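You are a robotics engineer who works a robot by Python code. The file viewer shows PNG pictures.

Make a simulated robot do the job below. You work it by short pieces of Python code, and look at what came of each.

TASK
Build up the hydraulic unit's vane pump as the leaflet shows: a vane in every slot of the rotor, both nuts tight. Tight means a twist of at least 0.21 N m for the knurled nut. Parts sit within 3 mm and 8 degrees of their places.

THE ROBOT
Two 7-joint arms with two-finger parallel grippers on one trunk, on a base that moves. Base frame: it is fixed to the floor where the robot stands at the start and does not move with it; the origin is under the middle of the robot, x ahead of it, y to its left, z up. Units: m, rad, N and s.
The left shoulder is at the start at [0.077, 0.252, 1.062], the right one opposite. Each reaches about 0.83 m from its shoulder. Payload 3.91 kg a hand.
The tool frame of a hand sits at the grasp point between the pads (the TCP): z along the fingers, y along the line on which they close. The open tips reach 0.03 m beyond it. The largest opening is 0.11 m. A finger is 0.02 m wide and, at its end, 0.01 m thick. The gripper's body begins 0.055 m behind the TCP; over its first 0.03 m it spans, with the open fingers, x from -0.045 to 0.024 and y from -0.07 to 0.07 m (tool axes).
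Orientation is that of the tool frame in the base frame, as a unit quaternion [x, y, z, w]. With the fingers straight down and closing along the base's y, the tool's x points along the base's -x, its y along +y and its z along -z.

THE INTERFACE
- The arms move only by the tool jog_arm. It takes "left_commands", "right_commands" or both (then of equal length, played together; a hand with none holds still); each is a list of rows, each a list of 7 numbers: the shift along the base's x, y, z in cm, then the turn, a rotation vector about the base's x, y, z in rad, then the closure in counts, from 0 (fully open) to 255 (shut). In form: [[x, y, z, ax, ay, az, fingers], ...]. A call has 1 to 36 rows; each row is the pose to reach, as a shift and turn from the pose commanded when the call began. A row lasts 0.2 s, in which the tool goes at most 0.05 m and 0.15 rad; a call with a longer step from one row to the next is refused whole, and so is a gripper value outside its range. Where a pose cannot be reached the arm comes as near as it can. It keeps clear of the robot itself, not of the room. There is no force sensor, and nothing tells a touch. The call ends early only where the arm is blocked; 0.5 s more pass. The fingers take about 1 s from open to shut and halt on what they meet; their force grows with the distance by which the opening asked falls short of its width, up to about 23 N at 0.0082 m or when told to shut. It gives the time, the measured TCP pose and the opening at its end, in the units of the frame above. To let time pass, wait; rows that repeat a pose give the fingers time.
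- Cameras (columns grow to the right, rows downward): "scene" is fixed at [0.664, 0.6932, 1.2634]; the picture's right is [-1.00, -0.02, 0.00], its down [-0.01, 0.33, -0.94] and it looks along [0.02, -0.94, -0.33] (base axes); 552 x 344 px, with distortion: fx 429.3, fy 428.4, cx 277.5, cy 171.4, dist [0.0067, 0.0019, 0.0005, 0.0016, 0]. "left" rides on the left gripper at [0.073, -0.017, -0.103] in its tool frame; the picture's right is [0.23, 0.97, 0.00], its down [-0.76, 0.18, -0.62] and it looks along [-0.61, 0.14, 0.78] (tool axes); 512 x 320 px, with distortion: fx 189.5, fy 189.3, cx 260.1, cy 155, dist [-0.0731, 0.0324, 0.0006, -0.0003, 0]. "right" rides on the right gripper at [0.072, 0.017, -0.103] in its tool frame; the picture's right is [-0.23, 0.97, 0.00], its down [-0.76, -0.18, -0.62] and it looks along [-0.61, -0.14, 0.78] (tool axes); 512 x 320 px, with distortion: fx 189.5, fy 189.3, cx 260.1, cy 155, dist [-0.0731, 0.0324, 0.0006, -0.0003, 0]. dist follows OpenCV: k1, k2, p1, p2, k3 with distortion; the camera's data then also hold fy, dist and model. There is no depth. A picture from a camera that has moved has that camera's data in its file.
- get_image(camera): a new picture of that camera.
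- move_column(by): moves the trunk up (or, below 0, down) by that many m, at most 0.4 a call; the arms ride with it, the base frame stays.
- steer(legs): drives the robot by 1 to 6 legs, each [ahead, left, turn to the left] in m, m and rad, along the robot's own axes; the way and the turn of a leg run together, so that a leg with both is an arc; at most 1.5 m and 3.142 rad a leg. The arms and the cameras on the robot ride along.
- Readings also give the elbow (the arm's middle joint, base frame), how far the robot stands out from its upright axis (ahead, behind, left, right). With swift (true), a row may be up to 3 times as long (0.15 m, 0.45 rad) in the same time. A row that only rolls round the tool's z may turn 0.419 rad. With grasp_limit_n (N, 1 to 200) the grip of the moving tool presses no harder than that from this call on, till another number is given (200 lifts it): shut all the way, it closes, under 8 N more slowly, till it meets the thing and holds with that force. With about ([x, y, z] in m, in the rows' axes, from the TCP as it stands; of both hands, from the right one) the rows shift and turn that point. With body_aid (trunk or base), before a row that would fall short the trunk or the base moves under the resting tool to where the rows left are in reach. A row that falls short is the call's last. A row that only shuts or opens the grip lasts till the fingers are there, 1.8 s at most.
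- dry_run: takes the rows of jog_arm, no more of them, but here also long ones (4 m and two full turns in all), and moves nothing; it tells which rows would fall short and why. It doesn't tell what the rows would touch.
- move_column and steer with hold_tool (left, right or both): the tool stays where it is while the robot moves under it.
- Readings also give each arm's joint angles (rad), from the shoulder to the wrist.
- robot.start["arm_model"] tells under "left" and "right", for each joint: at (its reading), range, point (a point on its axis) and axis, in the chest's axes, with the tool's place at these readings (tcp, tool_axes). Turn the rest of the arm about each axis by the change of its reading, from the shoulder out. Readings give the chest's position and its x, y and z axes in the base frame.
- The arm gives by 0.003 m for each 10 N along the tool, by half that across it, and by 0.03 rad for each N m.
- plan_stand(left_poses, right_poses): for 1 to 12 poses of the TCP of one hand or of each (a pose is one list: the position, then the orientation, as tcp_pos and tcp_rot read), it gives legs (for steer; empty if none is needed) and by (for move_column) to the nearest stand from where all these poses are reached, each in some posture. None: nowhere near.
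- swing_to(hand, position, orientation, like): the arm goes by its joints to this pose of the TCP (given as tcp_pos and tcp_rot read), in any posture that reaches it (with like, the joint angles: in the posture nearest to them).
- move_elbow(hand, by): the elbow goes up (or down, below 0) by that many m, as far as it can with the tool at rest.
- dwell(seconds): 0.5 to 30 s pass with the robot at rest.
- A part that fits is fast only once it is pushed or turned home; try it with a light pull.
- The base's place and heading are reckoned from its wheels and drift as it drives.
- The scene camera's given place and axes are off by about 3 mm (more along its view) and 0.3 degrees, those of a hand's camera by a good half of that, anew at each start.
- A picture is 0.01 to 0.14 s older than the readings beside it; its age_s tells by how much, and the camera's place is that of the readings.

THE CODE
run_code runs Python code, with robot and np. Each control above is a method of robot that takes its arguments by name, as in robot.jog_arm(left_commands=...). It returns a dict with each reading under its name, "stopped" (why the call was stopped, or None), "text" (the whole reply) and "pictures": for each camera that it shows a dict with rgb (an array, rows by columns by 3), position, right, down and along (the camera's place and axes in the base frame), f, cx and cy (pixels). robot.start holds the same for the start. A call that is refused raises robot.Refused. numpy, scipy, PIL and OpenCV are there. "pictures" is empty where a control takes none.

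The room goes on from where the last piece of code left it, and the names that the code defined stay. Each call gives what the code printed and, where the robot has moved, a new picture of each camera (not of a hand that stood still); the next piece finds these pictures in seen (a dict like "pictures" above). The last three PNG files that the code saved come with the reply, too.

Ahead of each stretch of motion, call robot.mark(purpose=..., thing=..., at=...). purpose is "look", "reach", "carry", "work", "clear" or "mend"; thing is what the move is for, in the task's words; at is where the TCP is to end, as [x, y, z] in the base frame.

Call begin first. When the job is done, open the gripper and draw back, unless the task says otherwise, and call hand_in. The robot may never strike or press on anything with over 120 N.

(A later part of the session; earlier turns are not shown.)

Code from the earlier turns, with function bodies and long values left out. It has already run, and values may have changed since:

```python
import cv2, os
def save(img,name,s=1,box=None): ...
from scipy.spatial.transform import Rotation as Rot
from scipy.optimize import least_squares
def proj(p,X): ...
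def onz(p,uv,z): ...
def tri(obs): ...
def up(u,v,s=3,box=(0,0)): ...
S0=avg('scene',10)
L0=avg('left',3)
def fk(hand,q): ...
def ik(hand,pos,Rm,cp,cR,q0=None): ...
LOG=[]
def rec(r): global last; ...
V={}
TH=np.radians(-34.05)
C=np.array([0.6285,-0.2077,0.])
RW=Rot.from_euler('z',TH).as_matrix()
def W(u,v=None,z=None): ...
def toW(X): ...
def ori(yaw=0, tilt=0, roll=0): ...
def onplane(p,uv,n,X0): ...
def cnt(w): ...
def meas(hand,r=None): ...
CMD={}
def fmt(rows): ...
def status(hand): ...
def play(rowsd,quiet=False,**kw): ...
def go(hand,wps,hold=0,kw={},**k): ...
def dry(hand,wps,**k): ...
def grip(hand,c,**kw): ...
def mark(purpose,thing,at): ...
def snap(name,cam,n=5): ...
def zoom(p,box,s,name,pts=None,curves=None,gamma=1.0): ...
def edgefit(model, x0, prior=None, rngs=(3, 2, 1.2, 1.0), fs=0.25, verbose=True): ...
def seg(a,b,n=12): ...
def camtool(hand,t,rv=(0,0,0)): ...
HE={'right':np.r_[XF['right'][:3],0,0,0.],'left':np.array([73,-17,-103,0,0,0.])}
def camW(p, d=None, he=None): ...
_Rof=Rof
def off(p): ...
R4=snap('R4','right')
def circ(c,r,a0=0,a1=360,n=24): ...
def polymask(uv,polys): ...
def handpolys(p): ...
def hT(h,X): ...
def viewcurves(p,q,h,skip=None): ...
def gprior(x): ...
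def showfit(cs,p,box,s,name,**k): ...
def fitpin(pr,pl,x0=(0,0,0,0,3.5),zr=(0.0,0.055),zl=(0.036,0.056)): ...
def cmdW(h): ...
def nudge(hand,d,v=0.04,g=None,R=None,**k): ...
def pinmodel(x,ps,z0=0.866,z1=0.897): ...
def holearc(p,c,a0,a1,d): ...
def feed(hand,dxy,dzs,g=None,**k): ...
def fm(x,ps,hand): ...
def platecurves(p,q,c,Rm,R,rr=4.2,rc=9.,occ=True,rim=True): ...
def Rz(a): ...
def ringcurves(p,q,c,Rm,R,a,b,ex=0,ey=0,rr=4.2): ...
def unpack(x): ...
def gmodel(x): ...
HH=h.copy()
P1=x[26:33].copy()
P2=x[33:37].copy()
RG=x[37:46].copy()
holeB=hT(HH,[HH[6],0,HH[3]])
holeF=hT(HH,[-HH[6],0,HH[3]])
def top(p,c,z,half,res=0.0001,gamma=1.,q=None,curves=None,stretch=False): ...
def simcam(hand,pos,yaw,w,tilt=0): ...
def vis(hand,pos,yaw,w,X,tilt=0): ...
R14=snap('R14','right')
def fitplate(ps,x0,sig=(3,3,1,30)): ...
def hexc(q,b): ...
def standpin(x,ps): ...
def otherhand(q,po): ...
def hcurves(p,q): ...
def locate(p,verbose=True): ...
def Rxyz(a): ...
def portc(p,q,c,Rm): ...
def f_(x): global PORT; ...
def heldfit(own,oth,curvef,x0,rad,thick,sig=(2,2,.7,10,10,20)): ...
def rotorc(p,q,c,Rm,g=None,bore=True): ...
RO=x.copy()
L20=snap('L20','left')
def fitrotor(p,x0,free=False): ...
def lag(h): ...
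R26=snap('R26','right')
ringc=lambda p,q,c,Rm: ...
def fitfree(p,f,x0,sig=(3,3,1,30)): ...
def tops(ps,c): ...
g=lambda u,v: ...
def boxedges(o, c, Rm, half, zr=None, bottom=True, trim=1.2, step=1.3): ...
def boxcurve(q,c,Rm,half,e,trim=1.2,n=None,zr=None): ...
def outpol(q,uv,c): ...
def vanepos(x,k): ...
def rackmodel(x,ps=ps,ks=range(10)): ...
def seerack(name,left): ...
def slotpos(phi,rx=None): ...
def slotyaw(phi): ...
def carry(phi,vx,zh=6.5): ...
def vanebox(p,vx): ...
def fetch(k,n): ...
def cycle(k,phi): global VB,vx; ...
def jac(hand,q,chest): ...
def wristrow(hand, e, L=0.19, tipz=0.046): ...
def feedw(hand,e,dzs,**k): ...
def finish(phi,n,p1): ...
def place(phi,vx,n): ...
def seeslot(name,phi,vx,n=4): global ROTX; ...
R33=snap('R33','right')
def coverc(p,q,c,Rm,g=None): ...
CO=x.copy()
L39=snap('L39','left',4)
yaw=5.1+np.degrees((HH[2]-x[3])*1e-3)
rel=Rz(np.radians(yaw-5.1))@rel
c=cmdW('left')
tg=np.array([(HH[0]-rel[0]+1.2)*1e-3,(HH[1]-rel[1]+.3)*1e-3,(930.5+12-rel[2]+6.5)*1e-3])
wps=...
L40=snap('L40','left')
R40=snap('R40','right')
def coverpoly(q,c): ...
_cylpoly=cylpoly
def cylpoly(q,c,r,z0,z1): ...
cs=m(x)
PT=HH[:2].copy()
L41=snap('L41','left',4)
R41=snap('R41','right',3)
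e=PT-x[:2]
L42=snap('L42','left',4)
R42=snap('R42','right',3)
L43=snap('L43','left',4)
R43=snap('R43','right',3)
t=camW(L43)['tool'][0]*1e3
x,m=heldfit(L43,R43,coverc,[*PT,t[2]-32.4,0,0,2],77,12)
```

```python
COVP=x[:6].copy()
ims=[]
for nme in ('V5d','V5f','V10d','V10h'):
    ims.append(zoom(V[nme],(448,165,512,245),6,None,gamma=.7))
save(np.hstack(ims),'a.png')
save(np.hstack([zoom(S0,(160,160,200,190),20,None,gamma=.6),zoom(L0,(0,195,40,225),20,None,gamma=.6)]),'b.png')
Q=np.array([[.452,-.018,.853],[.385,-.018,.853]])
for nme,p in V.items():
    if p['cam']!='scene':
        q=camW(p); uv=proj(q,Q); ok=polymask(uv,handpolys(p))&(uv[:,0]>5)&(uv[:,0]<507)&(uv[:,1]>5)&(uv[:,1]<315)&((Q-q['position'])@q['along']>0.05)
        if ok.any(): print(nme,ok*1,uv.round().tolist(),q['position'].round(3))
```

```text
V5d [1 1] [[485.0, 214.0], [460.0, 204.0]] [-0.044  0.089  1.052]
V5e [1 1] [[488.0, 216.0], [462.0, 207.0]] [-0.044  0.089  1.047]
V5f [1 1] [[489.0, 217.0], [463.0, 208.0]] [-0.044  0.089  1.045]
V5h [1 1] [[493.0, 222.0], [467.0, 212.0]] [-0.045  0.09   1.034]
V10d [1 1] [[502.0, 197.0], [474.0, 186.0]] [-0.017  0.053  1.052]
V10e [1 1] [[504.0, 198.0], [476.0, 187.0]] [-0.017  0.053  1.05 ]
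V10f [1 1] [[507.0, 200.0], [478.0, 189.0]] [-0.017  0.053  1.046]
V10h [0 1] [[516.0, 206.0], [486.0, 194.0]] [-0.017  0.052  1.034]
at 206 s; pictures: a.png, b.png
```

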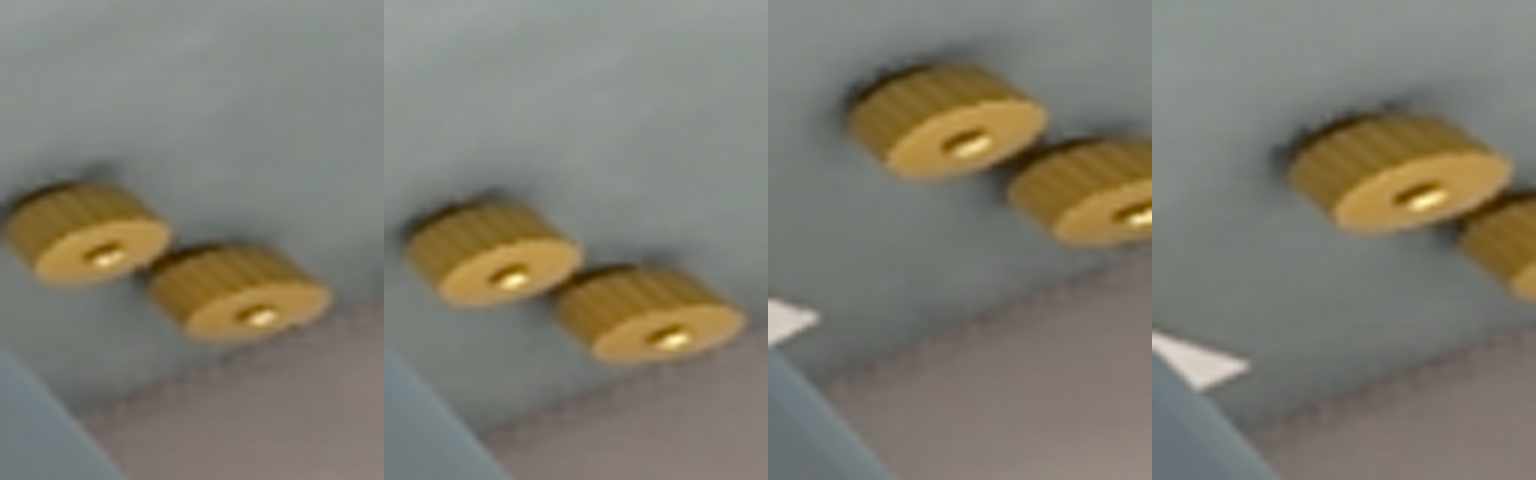

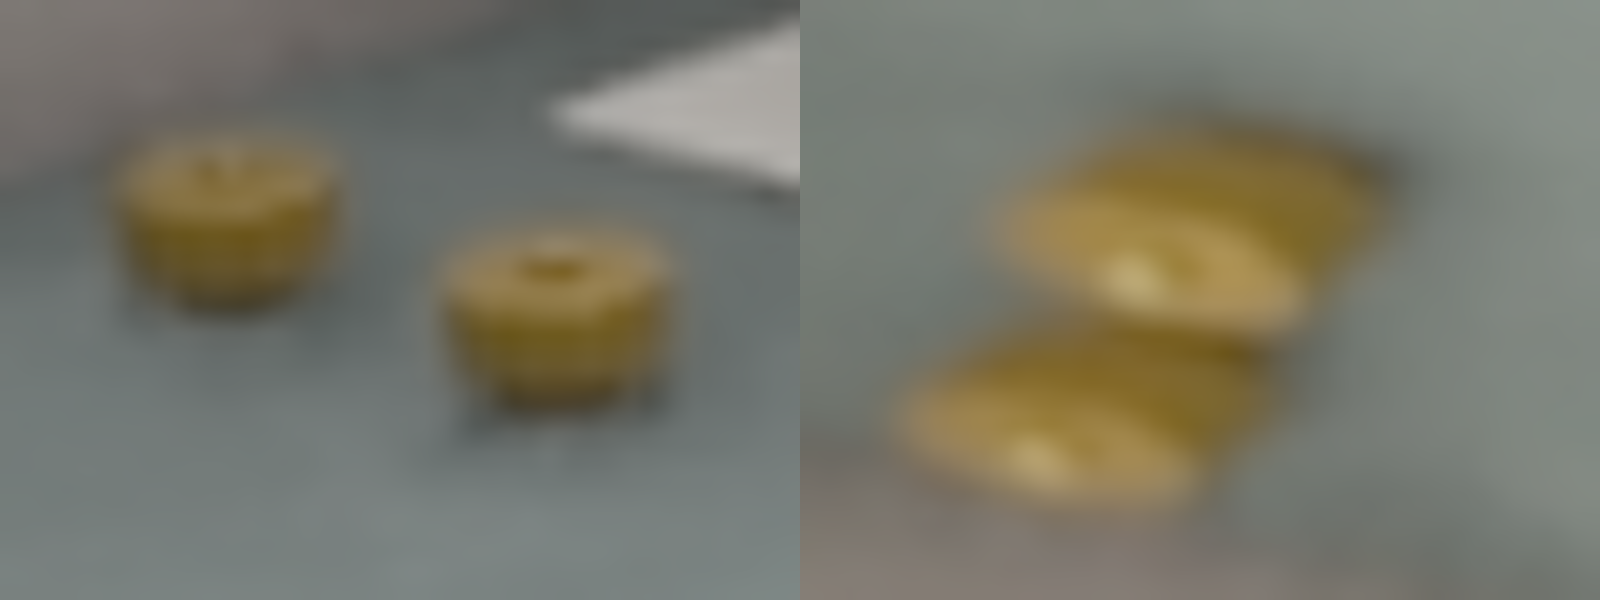

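```python
def scam(p,d):
    q={k:p[k] for k in('f','fy','cx','cy','dist')}; q['position']=toW(p['position'])+d[:3]*1e-3
    q['right'],q['down'],q['along']=q['R']=_Rof(p)@RW@Rot.from_rotvec(d[3:]*1e-3).as_matrix().T; return q
pw=[hT(HH,[-64,-89,858.4]),hT(HH,[-64,89,858.4]),hT(HH,[64,89,858.4]),holeF,P1[:3]*1e-3,P2[:3]*1e-3,RG[:3]*1e-3+Rz(RG[3]*1e-3)@[.042,0,0],CO[:3]*1e-3+Rz(CO[3]*1e-3)@[0,-.064,0],CO[:3]*1e-3+Rz(CO[3]*1e-3)@[0,.064,0],np.r_[RO[:3]]*1e-3]
pu=[up(738,434,7,(240,140)),up(463,631,7,(240,140)),up(117,524,7,(240,140)),up(551,477,7,(240,140)),up(798,756),up(654,869),up(607,669),up(732,171,10,(105,235)),up(173,527,10,(105,235)),up(405,163,7,(240,140))]
r=least_squares(lambda d:np.r_[(proj(scam(S0,d),np.array(pw))-pu).ravel()/.25,d/[6,6,6,8,8,8]],np.zeros(6)); SD=r.x; print(SD,(r.fun[:20]*.25).round(2))
sc=scam(S0,SD); fa=lambda u,v,i:up(u-384*i,v,6,(448,165))
NUT=[]
for a,b,c,d in (((552,268),(104,257),(510,277),(966,144)),((226,172),(256,315),(669,337),(1140,214))):
    X,e=tri([(sc,up(*a,20,(160,160))),(camW(V['V5d']),fa(*b,0)),(camW(V['V5f']),fa(*c,1)),(camW(V['V10d']),fa(*d,2))]); print(X,e.round(2)); NUT.append(X)
print('wall foot',onz(sc,[up(0,668),up(500,497)],0.8385),'edge',onz(sc,[up(1345,465),up(730,1025)],0.8385))
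print('leaflet',onz(sc,[up(440,942,8,(180,60)),up(65,847,8,(180,60))],0.8395))
print('robot',toW(np.r_[last['robot x, y, heading'][:2],0]),last['stands out'],last['trunk travel left (down, up)'])
save(np.hstack([zoom(V['V9d'],(0,0,256,320),3,None,gamma=.5),zoom(V['V4d'],(0,0,256,320),3,None,gamma=.5)]),'a.png')
S44=snap('S44','scene'); zoom(S44,(0,0,552,344),3,'b.png',gamma=.6)
```

```text
[ 4.3124  3.0099  0.3149  2.0268  4.0694 -4.5947] [-0.01 -0.2   0.05 -0.13 -0.06 -0.21 -0.06  0.23 -0.03  0.14 -0.11 -0.05  0.21 -0.1   0.02 -0.03 -0.03  0.13  0.04  0.21]
[ 0.3904 -0.017   0.8582] [-0.04 -0.36  0.04 -0.29  0.07 -0.1  -0.13  0.19]
[ 0.4577 -0.0174  0.8587] [ 0.01 -0.26  0.38 -0.09 -0.12 -0.12 -0.22  0.07]
wall foot [[ 0.5285  0.4174  0.8385]
 [ 0.5338 -0.0651  0.8385]] edge [[-0.1479 -0.687   0.8385]
 [-0.1515  0.3968  0.8385]]
leaflet [[ 0.2896 -0.1031  0.8395]
 [ 0.4769 -0.1006  0.8395]]
robot [-0.4616 -0.0223  0.    ] [0.509, 0.311, 0.375, 0.531] [-0.331, 0.184]
at 206 s; pictures: a.png, b.png
```

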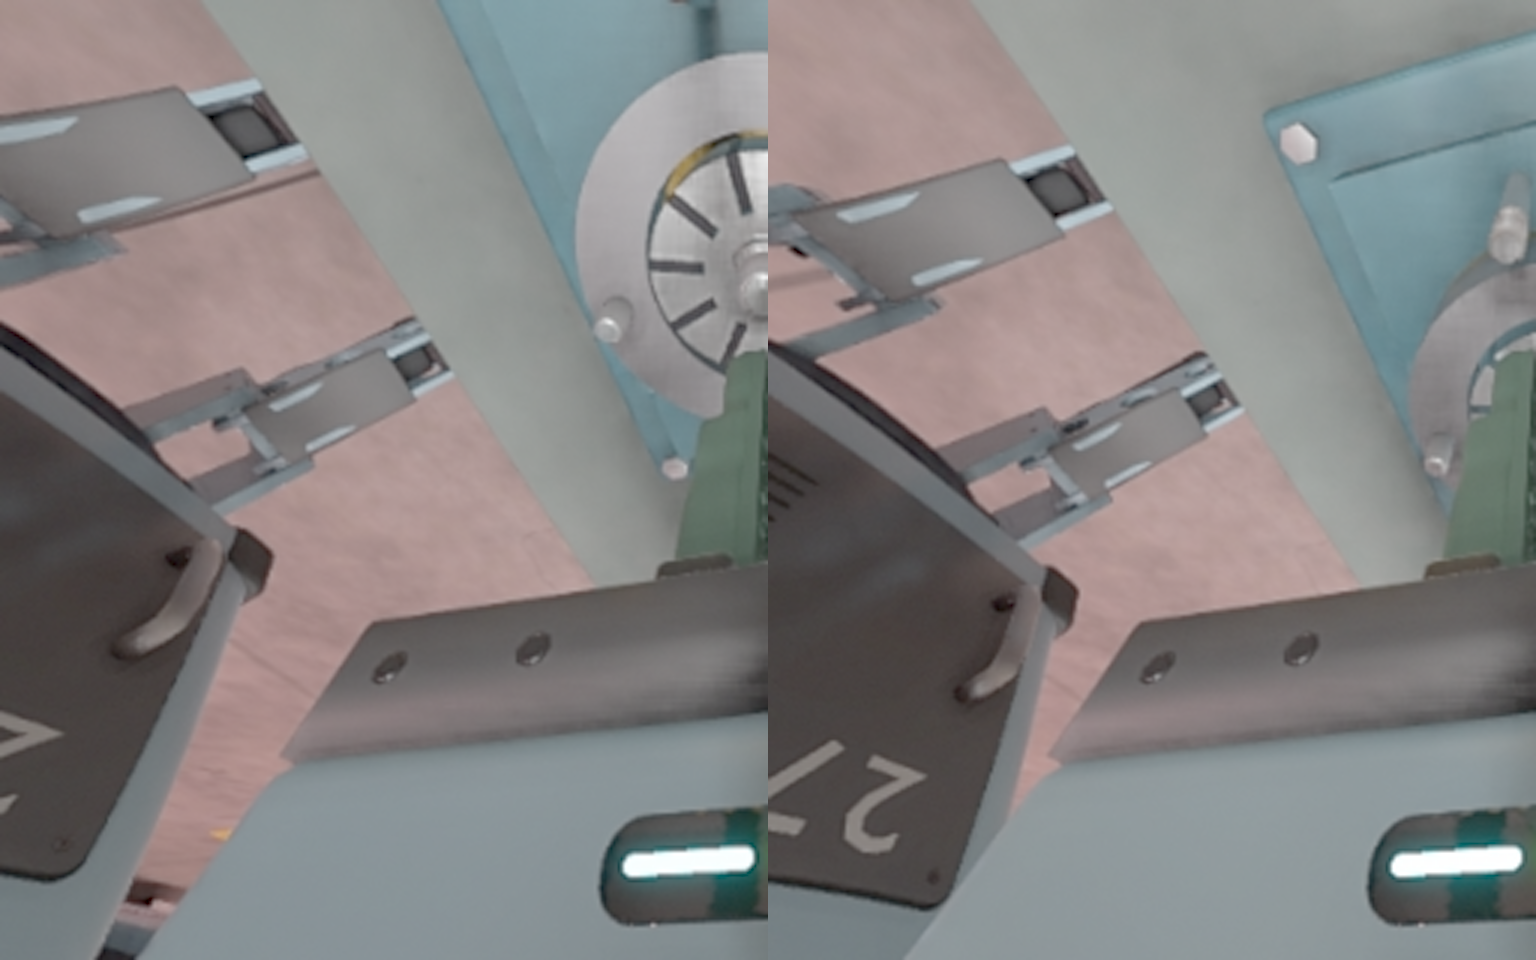

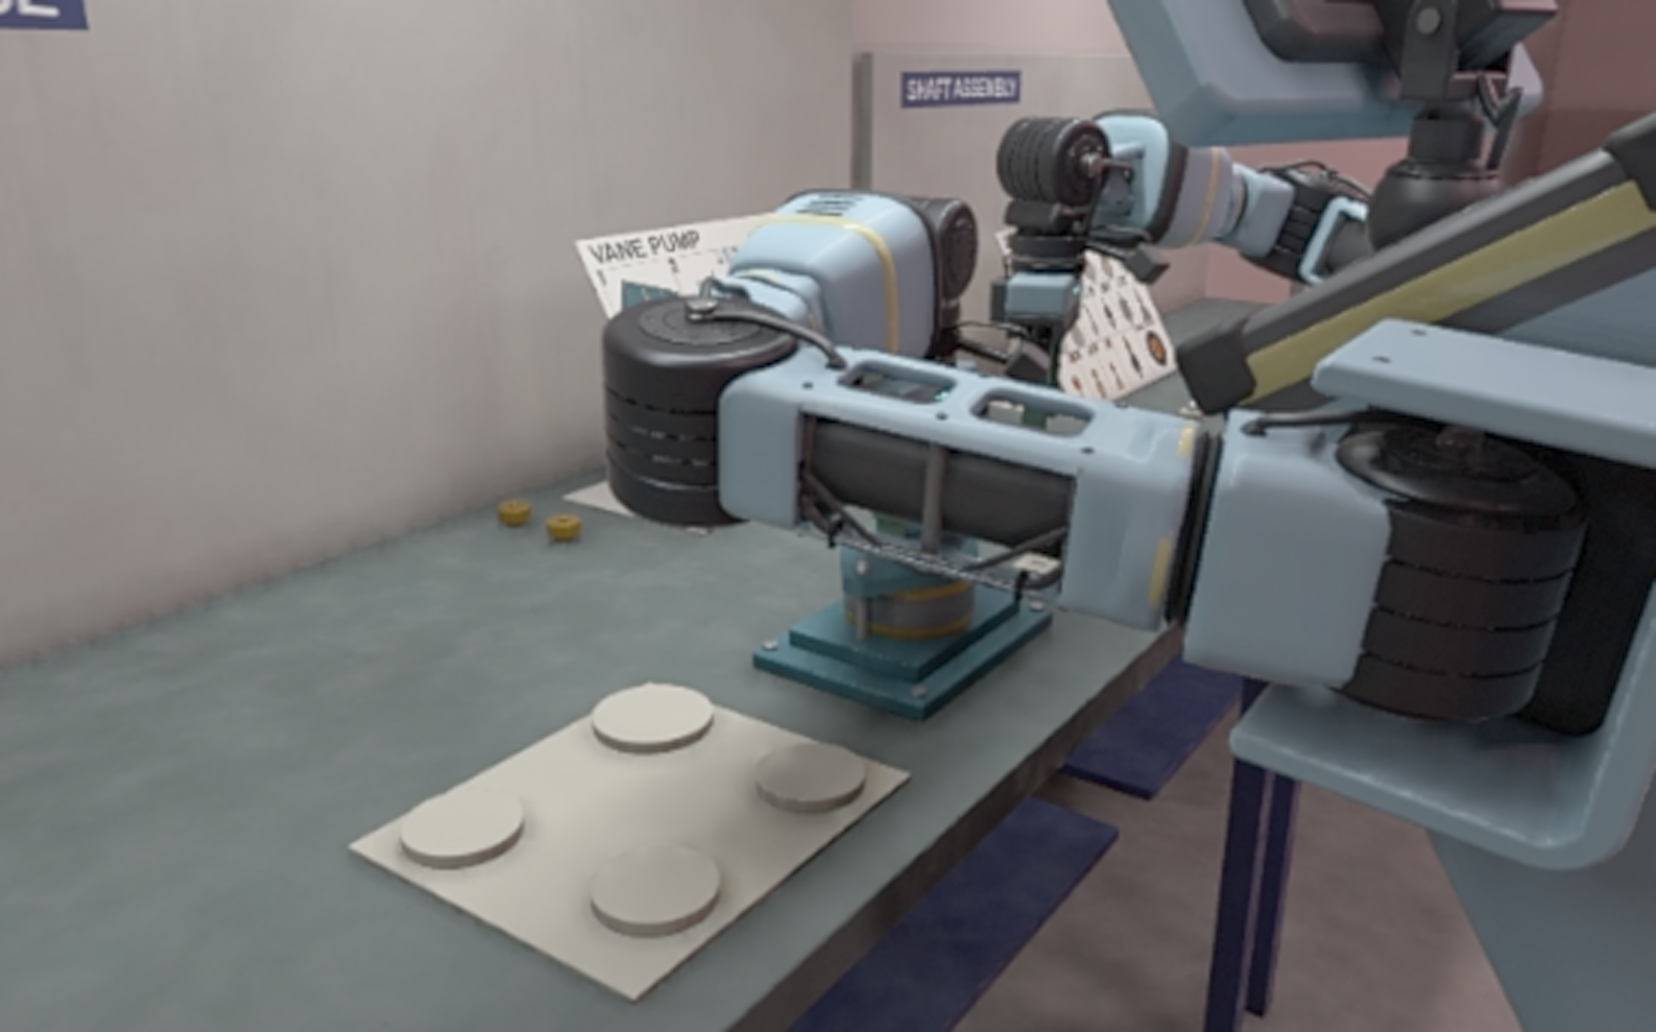

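```python
RC=toW(np.r_[last['robot x, y, heading'][:2],0])
q9,q4=camW(V['V9d']),camW(V['V4d'])
for n,a,b in [('bumper',(270,560),(1078,600)),('bolt',(62,843),(932,877)),('handle',(125,645),(965,692)),('plateL1',(178,88),(1005,160)),('plateL2',(252,177),(1063,233)),('wheelL',(245,130),(1053,192)),('wheelR',(418,362),(1208,400)),('plateR',(385,350),(1178,388)),('bracketR',(245,370),(1047,408))]:
    X,e=tri([(q9,up(*a)),(q4,up(b[0]-768,b[1]))]); print(n,(X-RC).round(3),e.round(1))
cp,cR=V['V9d']['chest']
for n,uv in [('chest top front left',(1180,350)),('torso edge',(1425,830)),('torso edge low',(1520,1030)),('head chin',(1185,145))]:
    print(n,[ (onplane(sc,up(*uv),np.array([0,1.,0]),RC+[0,y,0])-RC).round(3).tolist() for y in (0.1,0.15,0.2)])
def pw_(u,v,z,yaw=0,tilt=0): return [float(a) for a in np.r_[W(u,v,z),Rot.from_matrix(ori(yaw,tilt)).as_quat()]]
def tell(r):
    if r.get('legs') is None and 'None' in r['text']: return 'none'
    import ast; legs=ast.literal_eval(r['text'].split('legs:')[1].split('\n')[0].strip()); x_,y_,h=RC[0],RC[1],last['robot x, y, heading'][2]-TH
    for a,l,t in legs:
        d=Rz(h+t/2)@[a,l,0]*np.sinc(t/2/np.pi); x_+=d[0]; y_+=d[1]; h+=t
    return r['text'].replace('\n',' ')+' -> u %.3f v %.3f heading %.0f'%(x_,y_,np.degrees(h))
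for hand in ('left','right'):
  for tilt in (0,15,30):
    P_=[pw_(NUT[1][0]-.02*np.sin(np.radians(tilt)),NUT[1][1],.875,0,tilt),pw_(NUT[1][0]-.03,NUT[1][1],.93,0,tilt)]
    print(hand,tilt,'nut only',tell(robot.plan_stand(**{hand+'_poses':P_})))
    P_+=[pw_(0,s*.064,.96,y) for s in(-1,1) for y in (0,-90)]
    print(hand,tilt,'nut+studs',tell(robot.plan_stand(**{hand+'_poses':P_})))
```

```text
bumper [ 0.027 -0.145  0.774] [-0.2  0.3  0.3 -0.3]
bolt [ 0.117 -0.125  0.966] [-0.2  0.9  0.2 -1. ]
handle [ 0.074 -0.099  0.883] [-0.3  0.6  0.3 -0.6]
plateL1 [0.044 0.139 0.569] [ 0.2 -0.2 -0.3  0.2]
plateL2 [0.028 0.081 0.549] [ 0.2 -0.2 -0.2  0.2]
wheelL [0.023 0.112 0.52 ] [-0.5  0.4  0.5 -0.4]
wheelR [ 0.039 -0.111  0.529] [-0.2  0.1  0.2 -0.2]
plateR [ 0.015 -0.09   0.529] [ 0. -0. -0.  0.]
bracketR [-0.1   -0.061  0.572] [ 0.1 -0.1 -0.1  0.1]
chest top front left [[0.239, 0.1, 1.112], [0.221, 0.15, 1.123], [0.203, 0.2, 1.134]]
torso edge [[0.076, 0.1, 0.863], [0.07, 0.15, 0.892], [0.064, 0.2, 0.921]]
torso edge low [[0.013, 0.1, 0.759], [0.011, 0.15, 0.795], [0.009, 0.2, 0.832]]
head chin [[0.247, 0.1, 1.222], [0.229, 0.15, 1.225], [0.21, 0.2, 1.228]]
left 0 nut only legs: [[0.15, -0.15, 0.0], [0.0, 0.0, -0.524]] by: 0.0 -> u -0.310 v -0.171 heading -29
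left 0 nut+studs none
left 15 nut only legs: [[0.15, -0.15, 0.0], [0.0, 0.0, -0.524]] by: 0.0 -> u -0.310 v -0.171 heading -29
left 15 nut+studs legs: [[0.075, -0.15, 0.0], [0.0, 0.0, -0.524]] by: -0.1 -> u -0.385 v -0.172 heading -29
left 30 nut only legs: [[0.225, -0.225, 0.0]] by: 0.0 -> u -0.234 v -0.245 heading 1
left 30 nut+studs legs: [[0.075, -0.15, 0.0], [0.0, 0.0, -0.524]] by: -0.1 -> u -0.385 v -0.172 heading -29
right 0 nut only legs: [[0.15, 0.15, 0.0], [0.0, 0.0, 0.524]] by: 0.0 -> u -0.313 v 0.129 heading 31
right 0 nut+studs none
right 15 nut only legs: [[0.15, 0.15, 0.0], [0.0, 0.0, 0.524]] by: 0.0 -> u -0.313 v 0.129 heading 31
right 15 nut+studs legs: [[0.075, 0.075, 0.0], [0.0, 0.0, 0.524]] by: -0.1 -> u -0.387 v 0.053 heading 31
right 30 nut only legs: [[0.225, 0.225, 0.0]] by: 0.0 -> u -0.239 v 0.205 heading 1
right 30 nut+studs legs: [[0.075, 0.075, 0.0], [0.0, 0.0, 0.524]] by: -0.1 -> u -0.387 v 0.053 heading 31
at 206 s; pictures: scene
```

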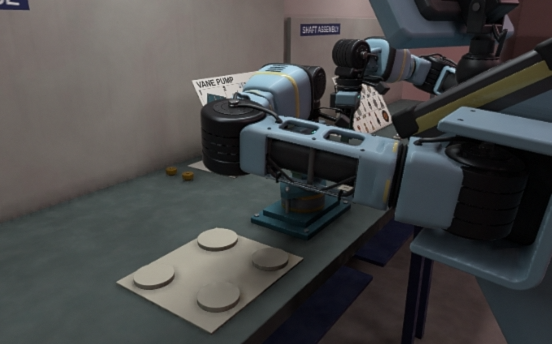

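```python
def dryto(hand,pos,Rm):
    row=np.r_[W(pos)-CMD[hand][0],Rot.from_matrix(Rm@CMD[hand][1].T).as_rotvec(),CMD[hand][2]]
    return robot.dry_run(**{hand+'_commands':fmt([row])})['text']
for u in (0.22,0.235,0.25,0.265,0.28,0.30,0.33):
    print(u,dryto('right',[u,-0.274,0.875],ori(-45))[:260])
for hand,sg in(('left',1),('right',-1)):
    for nut,st in ((1,-sg),(0,sg),(0,-sg)):
        P_=[pw_(NUT[nut][0],NUT[nut][1],.875,0),pw_(NUT[nut][0]-.03,NUT[nut][1],.93,0)]+[pw_(0,st*.064,.96,y) for y in (0,-90,90,180)]
        print(hand,'nut',nut,'stud',st,tell(robot.plan_stand(**{hand+'_poses':P_})))
```

```text
0.22 every row is in reach
0.235 every row is in reach
0.25 every row is in reach
0.265 right hand would fall short: row 1 (row 1: the arm is stretched; short by 0.004 m and 0.017 rad; the last pose is in reach with the trunk moved by -0.05 m; with body_aid the robot looks for a place from which the rows are in reach)
0.28 right hand would fall short: row 1 (row 1: the arm is stretched; short by 0.021 m and 0.07 rad; no clear posture reaches the last pose from here; it does with the base 0.1 m ahead and 0.0 to the left; it does with the tool turned by [-0.297, -0.436, 0.0] rad a
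0.3 right hand would fall short: row 1 (row 1: the arm is stretched; short by 0.042 m and 0.14 rad; no clear posture reaches the last pose from here; it does with the base 0.1 m ahead and 0.0 to the left; it does with the tool turned by [-0.297, -0.436, 0.0] rad a
0.33 right hand would fall short: row 1 (row 1: the arm is stretched; short by 0.076 m and 0.227 rad; no clear posture reaches the last pose from here; it does with the base 0.2 m ahead and 0.0 to the left; with body_aid the robot looks for a place from which the r
left nut 1 stud -1 legs: [[0.15, 0.0, 0.0], [0.0, 0.0, -0.524]] by: 0.0 -> u -0.312 v -0.021 heading -29
left nut 0 stud 1 legs: [[0.075, -0.15, 0.0], [0.0, 0.0, -1.047]] by: -0.1 -> u -0.385 v -0.172 heading -59
left nut 0 stud -1 legs: [[0.15, 0.0, 0.0], [0.0, 0.0, -0.524]] by: 0.0 -> u -0.312 v -0.021 heading -29
right nut 1 stud 1 legs: [[0.15, 0.0, 0.0], [0.0, 0.0, 0.524]] by: 0.0 -> u -0.312 v -0.021 heading 31
right nut 0 stud -1 legs: [[0.075, 0.15, 0.0], [0.0, 0.0, 1.047]] by: -0.1 -> u -0.388 v 0.128 heading 61
right nut 0 stud 1 legs: [[0.15, 0.0, 0.0], [0.0, 0.0, 0.524]] by: 0.0 -> u -0.312 v -0.021 heading 31
at 206 s; pictures: scene
```

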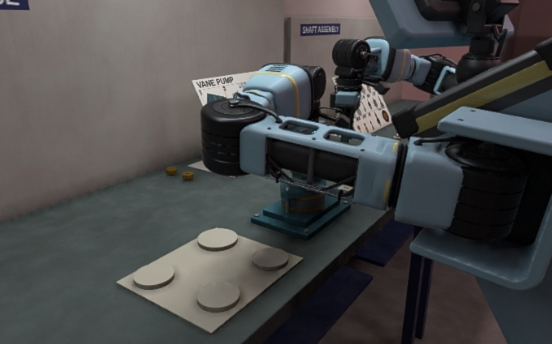

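```python
print('back edge',onz(camW(V['V5d']),[fa(85,415,0),fa(200,370,0),fa(380,297,0)],0.8385).round(4).tolist(), onz(camW(V['V10d']),[fa(830,385,2),fa(1000,315,2)],0.8385).round(4).tolist())
seen_=set()
for r in LOG[1:]:
    hd=r['robot x, y, heading']; f=np.array([np.cos(hd[2]),np.sin(hd[2]),0]); o=np.r_[hd[:2],0]
    a={h:(np.array(r[h+'_tcp_pos'])-o)@f for h in('left','right')}; h=max(a,key=a.get)
    el=np.array(r[h+'_elbow']); d=np.array(r[h+'_tcp_pos'])-el; fd=np.degrees(np.arctan2(d[1],d[0])-hd[2])
    yw=np.degrees(Rot.from_matrix(Rot.from_quat(r[h+'_tcp_rot']).as_matrix()@ori(0).T).as_rotvec()[2])
    key=(h,round(fd/8),round(yw/10))
    if key not in seen_: seen_.add(key); print(h,'forearm dir %.0f yaw %.0f overhang %.3f'%(fd,yw,r['stands out'][0]-a[h]))
def chestat(u,v,hd):
    Rr=Rz(np.radians(hd)); return np.array([u,v,0])+Rr@[0.0596,0,1.076],Rr@Rot.from_euler('y',np.radians(32)).as_matrix()
q0=np.array(last['left_joint angles'])
for st in ((-0.348,0.101,-45),(-0.403,0.136,-45)):
    cp,cR=chestat(*st); print(st)
    for nm,pos,yw in (('far',[*NUT[1][:2],.876],0),('far up',[*NUT[1][:2],.93],0),('near',[*NUT[0][:2],.876],0),('studR',[0,-.064,.965],0),('studL',[0,.064,.965],0)):
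        q,e1,e2=ik('left',np.array(pos),RW.T@ori(yw),cp,cR,q0); pts=fk('left',q)[2]@cR.T+cp
        print(' ',nm,q.round(2),round(e1,4),'elbow',pts[3].round(3))
```

```text
back edge [[0.5302, -0.0945, 0.8385], [0.5316, -0.0577, 0.8385], [0.5278, -0.0073, 0.8385]] [[0.531, -0.1264, 0.8385], [0.5335, -0.0742, 0.8385]]
right forearm dir 52 yaw 0 overhang 0.050
right forearm dir 52 yaw -0 overhang 0.050
right forearm dir 71 yaw -0 overhang 0.045
right forearm dir 87 yaw -0 overhang 0.064
right forearm dir 62 yaw 22 overhang 0.049
right forearm dir 31 yaw 5 overhang 0.052
left forearm dir -55 yaw -25 overhang 0.050
left forearm dir -55 yaw -25 overhang 0.050
left forearm dir -51 yaw -25 overhang 0.050
left forearm dir -50 yaw -25 overhang 0.051
left forearm dir -78 yaw -24 overhang 0.046
right forearm dir 76 yaw -18 overhang 0.048
right forearm dir 76 yaw -18 overhang 0.048
right forearm dir 65 yaw -0 overhang 0.048
right forearm dir 76 yaw 18 overhang 0.046
right forearm dir 76 yaw 18 overhang 0.048
right forearm dir 78 yaw 54 overhang 0.059
right forearm dir 80 yaw -90 overhang 0.056
right forearm dir 82 yaw -54 overhang 0.060
left forearm dir -42 yaw -25 overhang 0.052
right forearm dir 84 yaw -18 overhang 0.053
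right forearm dir 84 yaw 18 overhang 0.053
left forearm dir -79 yaw -25 overhang 0.048
left forearm dir -28 yaw 5 overhang 0.050
left forearm dir -79 yaw 0 overhang 0.046
(-0.348, 0.101, -45)
  far [ 2.12  0.72 -1.55  0.69  1.56 -1.58  0.76] 0.0 elbow [0.214 0.172 1.064]
  far up [ 2.22  0.7  -1.55  0.66  1.55 -1.67  0.75] 0.0 elbow [0.213 0.168 1.09 ]
  near [ 2.11  0.92 -1.54  1.21  1.55 -1.58  1.08] 0.0 elbow [0.218 0.239 1.062]
  studR [ 2.32  0.67 -1.45  2.28  1.84 -1.65  2.41] 0.0 elbow [0.208 0.162 1.121]
  studL [ 2.5   1.   -1.59  2.49  2.12 -1.63  2.29] 0.0119 elbow [0.206 0.277 1.14 ]
(-0.403, 0.136, -45)
  far [ 2.12  0.46 -1.54  0.19  1.53 -1.39  0.52] 0.0097 elbow [0.135 0.125 1.064]
  far up [ 2.22  0.46 -1.62  0.19  1.58 -1.46  0.51] 0.0101 elbow [0.134 0.126 1.092]
  near [ 2.12  0.64 -1.55  0.65  1.56 -1.58  0.8 ] 0.0 elbow [0.154 0.182 1.065]
  studR [ 2.28  0.68 -1.45  2.08  1.78 -1.7   2.2 ] 0.0 elbow [0.155 0.199 1.11 ]
  studL [ 2.31  1.07 -1.4   2.45  1.88 -1.71  2.2 ] 0.0 elbow [0.155 0.326 1.104]
at 206 s; pictures: none, as the robot has not moved
```

```python
mark('clear','cover',[0.02,0,1.0])
play({'left':np.array([np.r_[0,0,0.003,0,0,0,cnt(0.04)],np.r_[0,0,0.0035,0,0,0,cnt(0.052)]])},quiet=True)
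c=cmdW('left')
go('left',[([c[0],c[1],0.98],None,None,0.1),([0.02,0,1.0],ori(0),cnt(0.05),0.1)],acc=0.4)
L45=snap('L45','left',4)
STACK=[(HH[:2]*1e-3,.0505,.868,.909),(HH[:2]*1e-3,.077,.909,.921),(HH[:2]*1e-3,.02,.92,.941)]
L45['occ']=[cylpoly(camW(L45),*s) for s in STACK]; locate(L45)
xc,mc,_=fitfree(L45,coverc,[HH[0],HH[1],920.8,2])
def driveto(u,v,hd,**k):
    rx,ry,rh=last['robot x, y, heading']; t=W(u,v,0)[:2]; dth=TH+np.radians(hd)-rh
    d=(Rz(-rh-dth/2)@[t[0]-rx,t[1]-ry,0])[:2]/np.sinc(dth/2/np.pi); print('leg',d,dth)
    r=rec(robot.steer(legs=[[float(d[0]),float(d[1]),float(dth)]],**k))
    print('stopped',r['stopped'],'robot',toW(np.r_[r['robot x, y, heading'][:2],0]),np.degrees(r['robot x, y, heading'][2]-TH)); return r
mark('reach','near knurled nut',[*NUT[0][:2],0.876])
r=driveto(-0.394,0.154,-45,hold_tool='left'); status('left')
L46=snap('L46','left',4)
save(np.hstack([zoom(p,(130,0,400,190),3,None,gamma=.7) for p in (L45,L46)]),'a.png')
```

```text
left t 207.6 tcpW [ 0.0192 -0.0008  0.9999] meas-cmd mm [-0.8 -0.8 -0.1] rot mrad [-1.3 -2.5  3.9] w 0.0507 q [2.3, 0.258, -1.415, 1.63, 1.749, -1.756, 1.395] 
n 90 of 249 med err px 0.171 rms 0.253
L45 d [-0.58 -0.81 -0.16 -0.6   0.29  0.47] tool [ 18.55  -1.13 999.43] cmd-tool [1.45 1.13 0.57] sd [0.2  0.22 0.15]
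n 70 of 100 med err px 0.216 rms 0.377
[ -0.6543  -0.5364 920.0672  -2.0176] in tool [-19.208    0.5986 -79.358 ]
leg [-0.0043  0.1938] -0.7946827737015174
stopped None robot [-0.3918  0.1602  0.    ] -45.41924618464518
left t 214.4 tcpW [ 0.0169 -0.0022  1.    ] meas-cmd mm [-3.1 -2.2  0. ] rot mrad [-0.   0.  -8.7] w 0.0507 q [2.311, 0.808, -1.381, 2.164, 1.866, -1.765, 2.18]
at 214 s; pictures: scene, right, left, a.png
```

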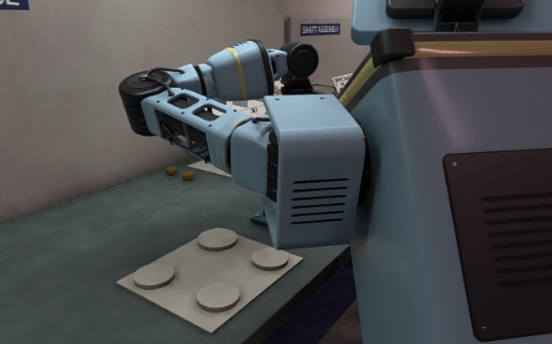

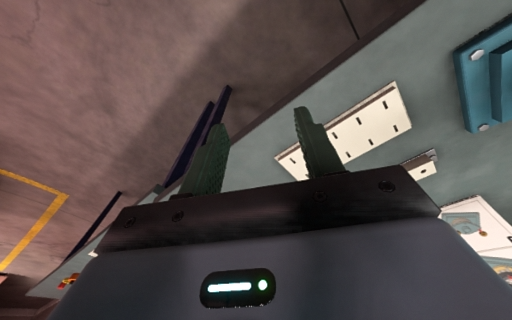

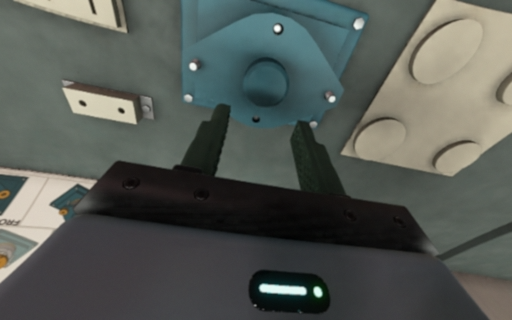

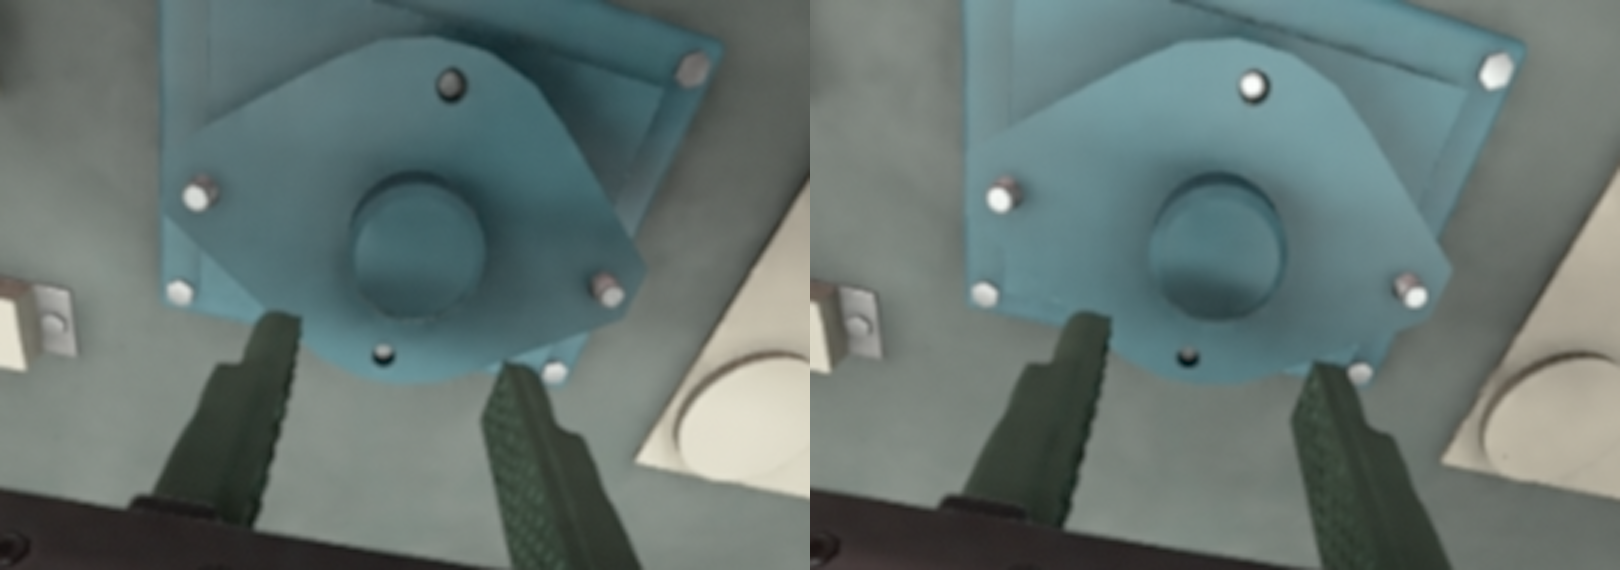

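```python
def rereg(p):
    global C,RW,TH
    p['occ']=[cylpoly(camW(p),*s) for s in STACK]; sig=np.array([10,10,.5,1.5,1.5,30]); d=np.zeros(6)
    for rngs in ((6,4,3),(2,1.3,1)):
        p.pop('hm',None); d=edgefit(lambda d:hcurves(p,camW(p,d)),d,lambda d:d/sig,rngs=rngs); p['d']=d; p['occ']=[cylpoly(camW(p),*s) for s in STACK]
    print('drift',d.round(2)); pos0=p['tm'][0]; pos1=pos0+np.r_[d[:2],0]*1e-3; base=W(pos0)
    TH-=d[5]*1e-3; RW=Rz(TH); C=base-RW@pos1; C[2]=0
    for k in('tm','d','hm'): p.pop(k,None)
    locate(p)
rereg(L46)
def resetcmd(hand,p=None):
    pos,Rm=meas(hand)
    if p is not None: pos,Rm=camW(p)['tool']; pos=W(pos+[0.0012,0.0005,0.0006]); Rm=RW@Rm
    CMD[hand]=[pos,Rm,CMD[hand][2]]
resetcmd('left',L46); resetcmd('right')
RC=toW(np.r_[last['robot x, y, heading'][:2],0]); print(RC,np.degrees(last['robot x, y, heading'][2]-TH))
ST={}
for s,ps in ((-1,[L46,L45,R14,R26,R33,V['V0d']]),(1,[L46,L45,R4,L20,V['V0d'],V['V2d']])):
    c=hT(HH,[0,s*64,930.5])*1e3
    m=lambda x:[(p,proj(camW(p),circ(x[:3]*1e-3,x[3]*1e-3,n=16)),{'minc':8}) for p in ps]
    x=edgefit(m,[*c,3.3],rngs=(2,1.2,1)); ST[s]=x; print(x,c)
for nm,pos,yw in (('near',[*NUT[0][:2],.874],0),('near up',[*NUT[0][:2],.92],0),('studL',[0,.064,.975],0),('studL',[0,.064,.975],30),('studL',[0,.064,.955],-90),('studL',[0,.064,.955],-170)):
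    print(nm,yw,dryto('left',pos,ori(yw))[:250])
zoom(R14,(385,80,420,120),24,'a.png',gamma=.7)
```

```text
n 104 of 249 med err px 0.157 rms 0.602
n 96 of 243 med err px 0.145 rms 0.252
drift [ 0.91  3.4  -0.45 -0.1  -0.37 12.8 ]
n 96 of 243 med err px 0.145 rms 0.252
L46 d [ 0.    0.   -0.45 -0.11 -0.36  0.01] tool [ 17.88   0.68 999.42] cmd-tool [3.   2.76 0.58] sd [0.17 0.19 0.13]
[-0.3929  0.1584  0.    ] -44.68581426119394
n 95 of 96 med err px 0.16 rms 0.213
[ -1.0261 -64.108  930.4452   2.9837] [ -1.0226 -64.2805 930.5   ]
n 96 of 96 med err px 0.111 rms 0.158
[ -1.2725  63.7741 930.5628   3.0262] [ -1.2255  63.7194 930.5   ]
near 0 every row is in reach
near up 0 every row is in reach
studL 0 every row is in reach
studL 30 every row is in reach
studL -90 every row is in reach
studL -170 every row is in reach
at 214 s; pictures: scene, a.png
```

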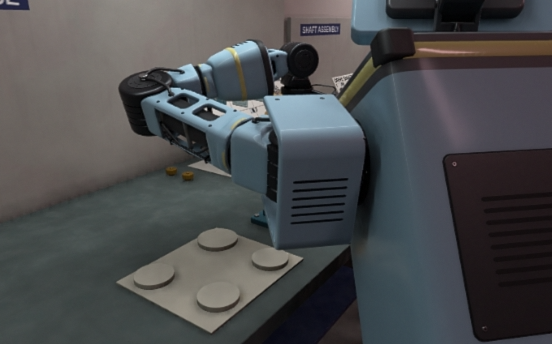

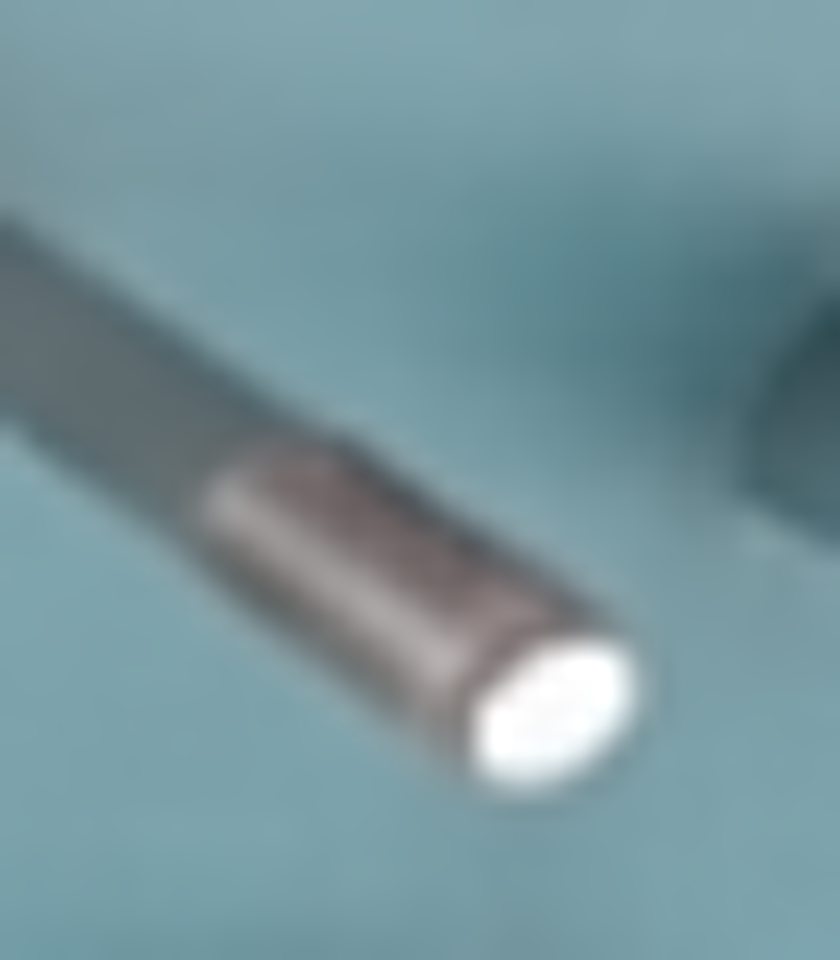

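```python
qt=camtool('right',HE['right'][:3]*1e-3,HE['right'][3:]*1e-3)
for uv in [(94,251),(441,211),(124,207),(400,164),(47,319),(437,216),(480,262),(511,298)]:
    print(uv,(onplane(qt,np.array(uv,float),np.array([1.,0,0]),np.array([0.024,0,0]))*1e3).round(1))
print('leaflet left edge',onz(sc,up(440,942,8,(180,60)),0.8395), onz(camW(V['V3h']),[(85,183),(78,231)],0.8395).round(4))
X,e=tri([(sc,up(95,162,8,(180,60))),(camW(V['V3h']),np.array([0,277.]))]) if False else (None,None)
zoom(V['V3h'],(0,130,130,300),6,'a.png',curves=[proj(camW(V['V3h']),seg([0.2896,-0.1031,0.8395],[0.44,-0.1031,1.104],30))])
zoom(S0,(380,0,480,130),8,'b.png',gamma=.6)
```

```text
(94, 251) [ 24.  -52.5 -74.2]
(441, 211) [ 24.   54.1 -74.6]
(124, 207) [ 24.  -52.3 -56.1]
(400, 164) [ 24.   54.1 -56.2]
(47, 319) [ 24.  -51.4 -90.8]
(437, 216) [ 24.   52.3 -75.8]
(480, 262) [ 24.   52.6 -86.4]
(511, 298) [ 24.   52.  -91.7]
leaflet left edge [ 0.2896 -0.1031  0.8395] [[ 0.293  -0.0996  0.8395]
 [ 0.4683 -0.0823  0.8395]]
at 214 s; pictures: a.png, b.png
```

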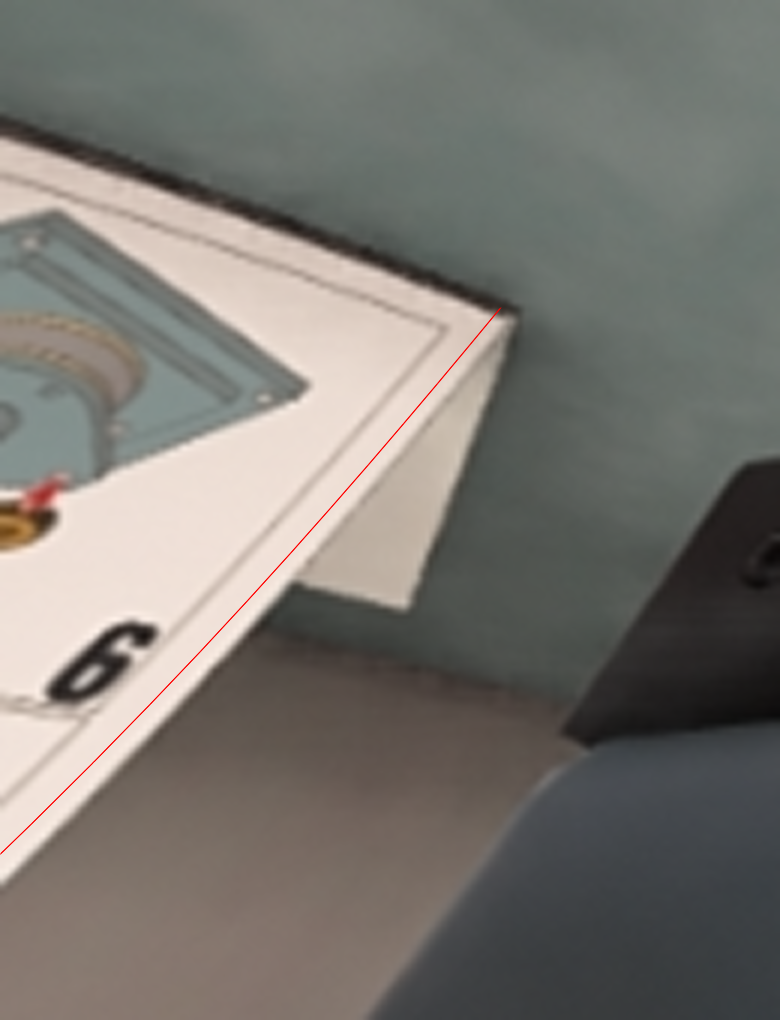

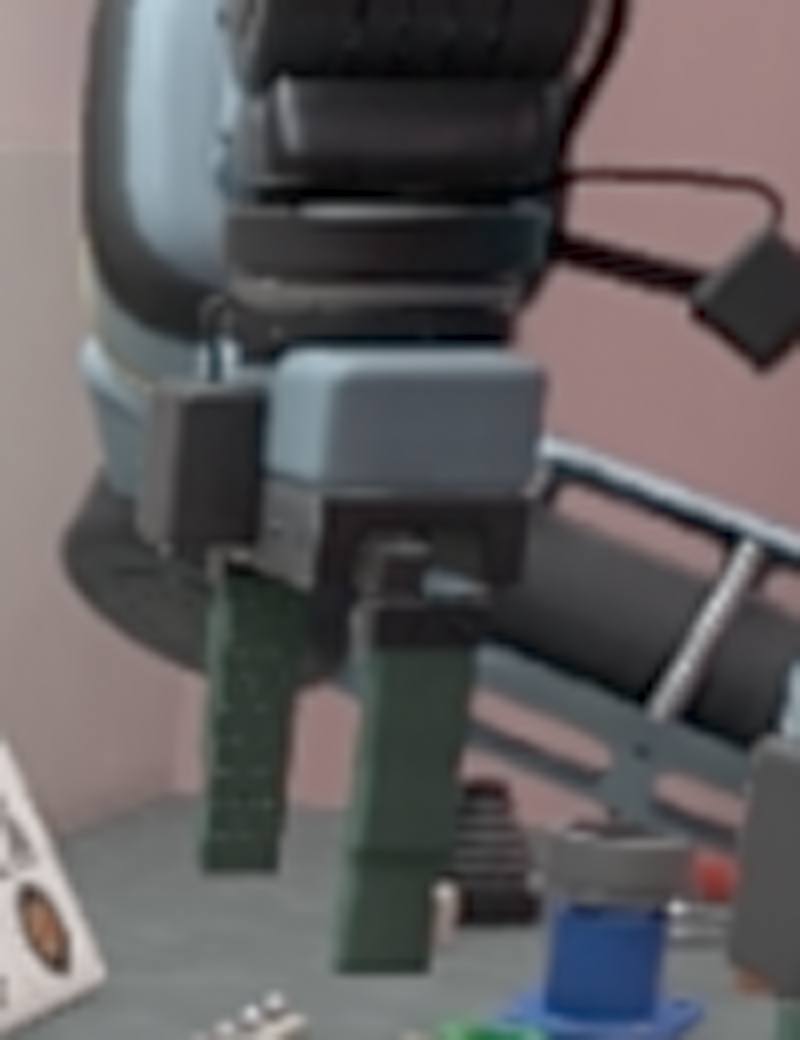

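```python
tg=np.array([NUT[0][0]+.001,NUT[0][1]+.0005,0.905])
wps=[([0.25,-0.005,0.965],ori(0),cnt(0.048),0.18),([tg[0]-.015,tg[1]+.002,0.93],None,None,0.13),(tg,None,None,0.06)]
dry('left',wps,acc=0.5)
mark('reach','near knurled nut',[tg[0],tg[1],0.876])
go('left',wps,acc=0.5)
L47=snap('L47','left')
zoom(L47,(215,65,315,165),10,'a.png',gamma=.7,curves=[proj(camW(L47),circ(NUT[0],.0155,0,359,60))])
```

```text
17 rows: every row is in reach
left t 218.1 tcpW [ 0.3916 -0.0168  0.9043] meas-cmd mm [ 0.2 -0.3 -0.7] rot mrad [3.2 3.1 1.6] w 0.0479 q [2.152, 0.576, -1.499, 0.595, 1.513, -1.637, 0.801]
at 218 s; pictures: scene, left, a.png
```

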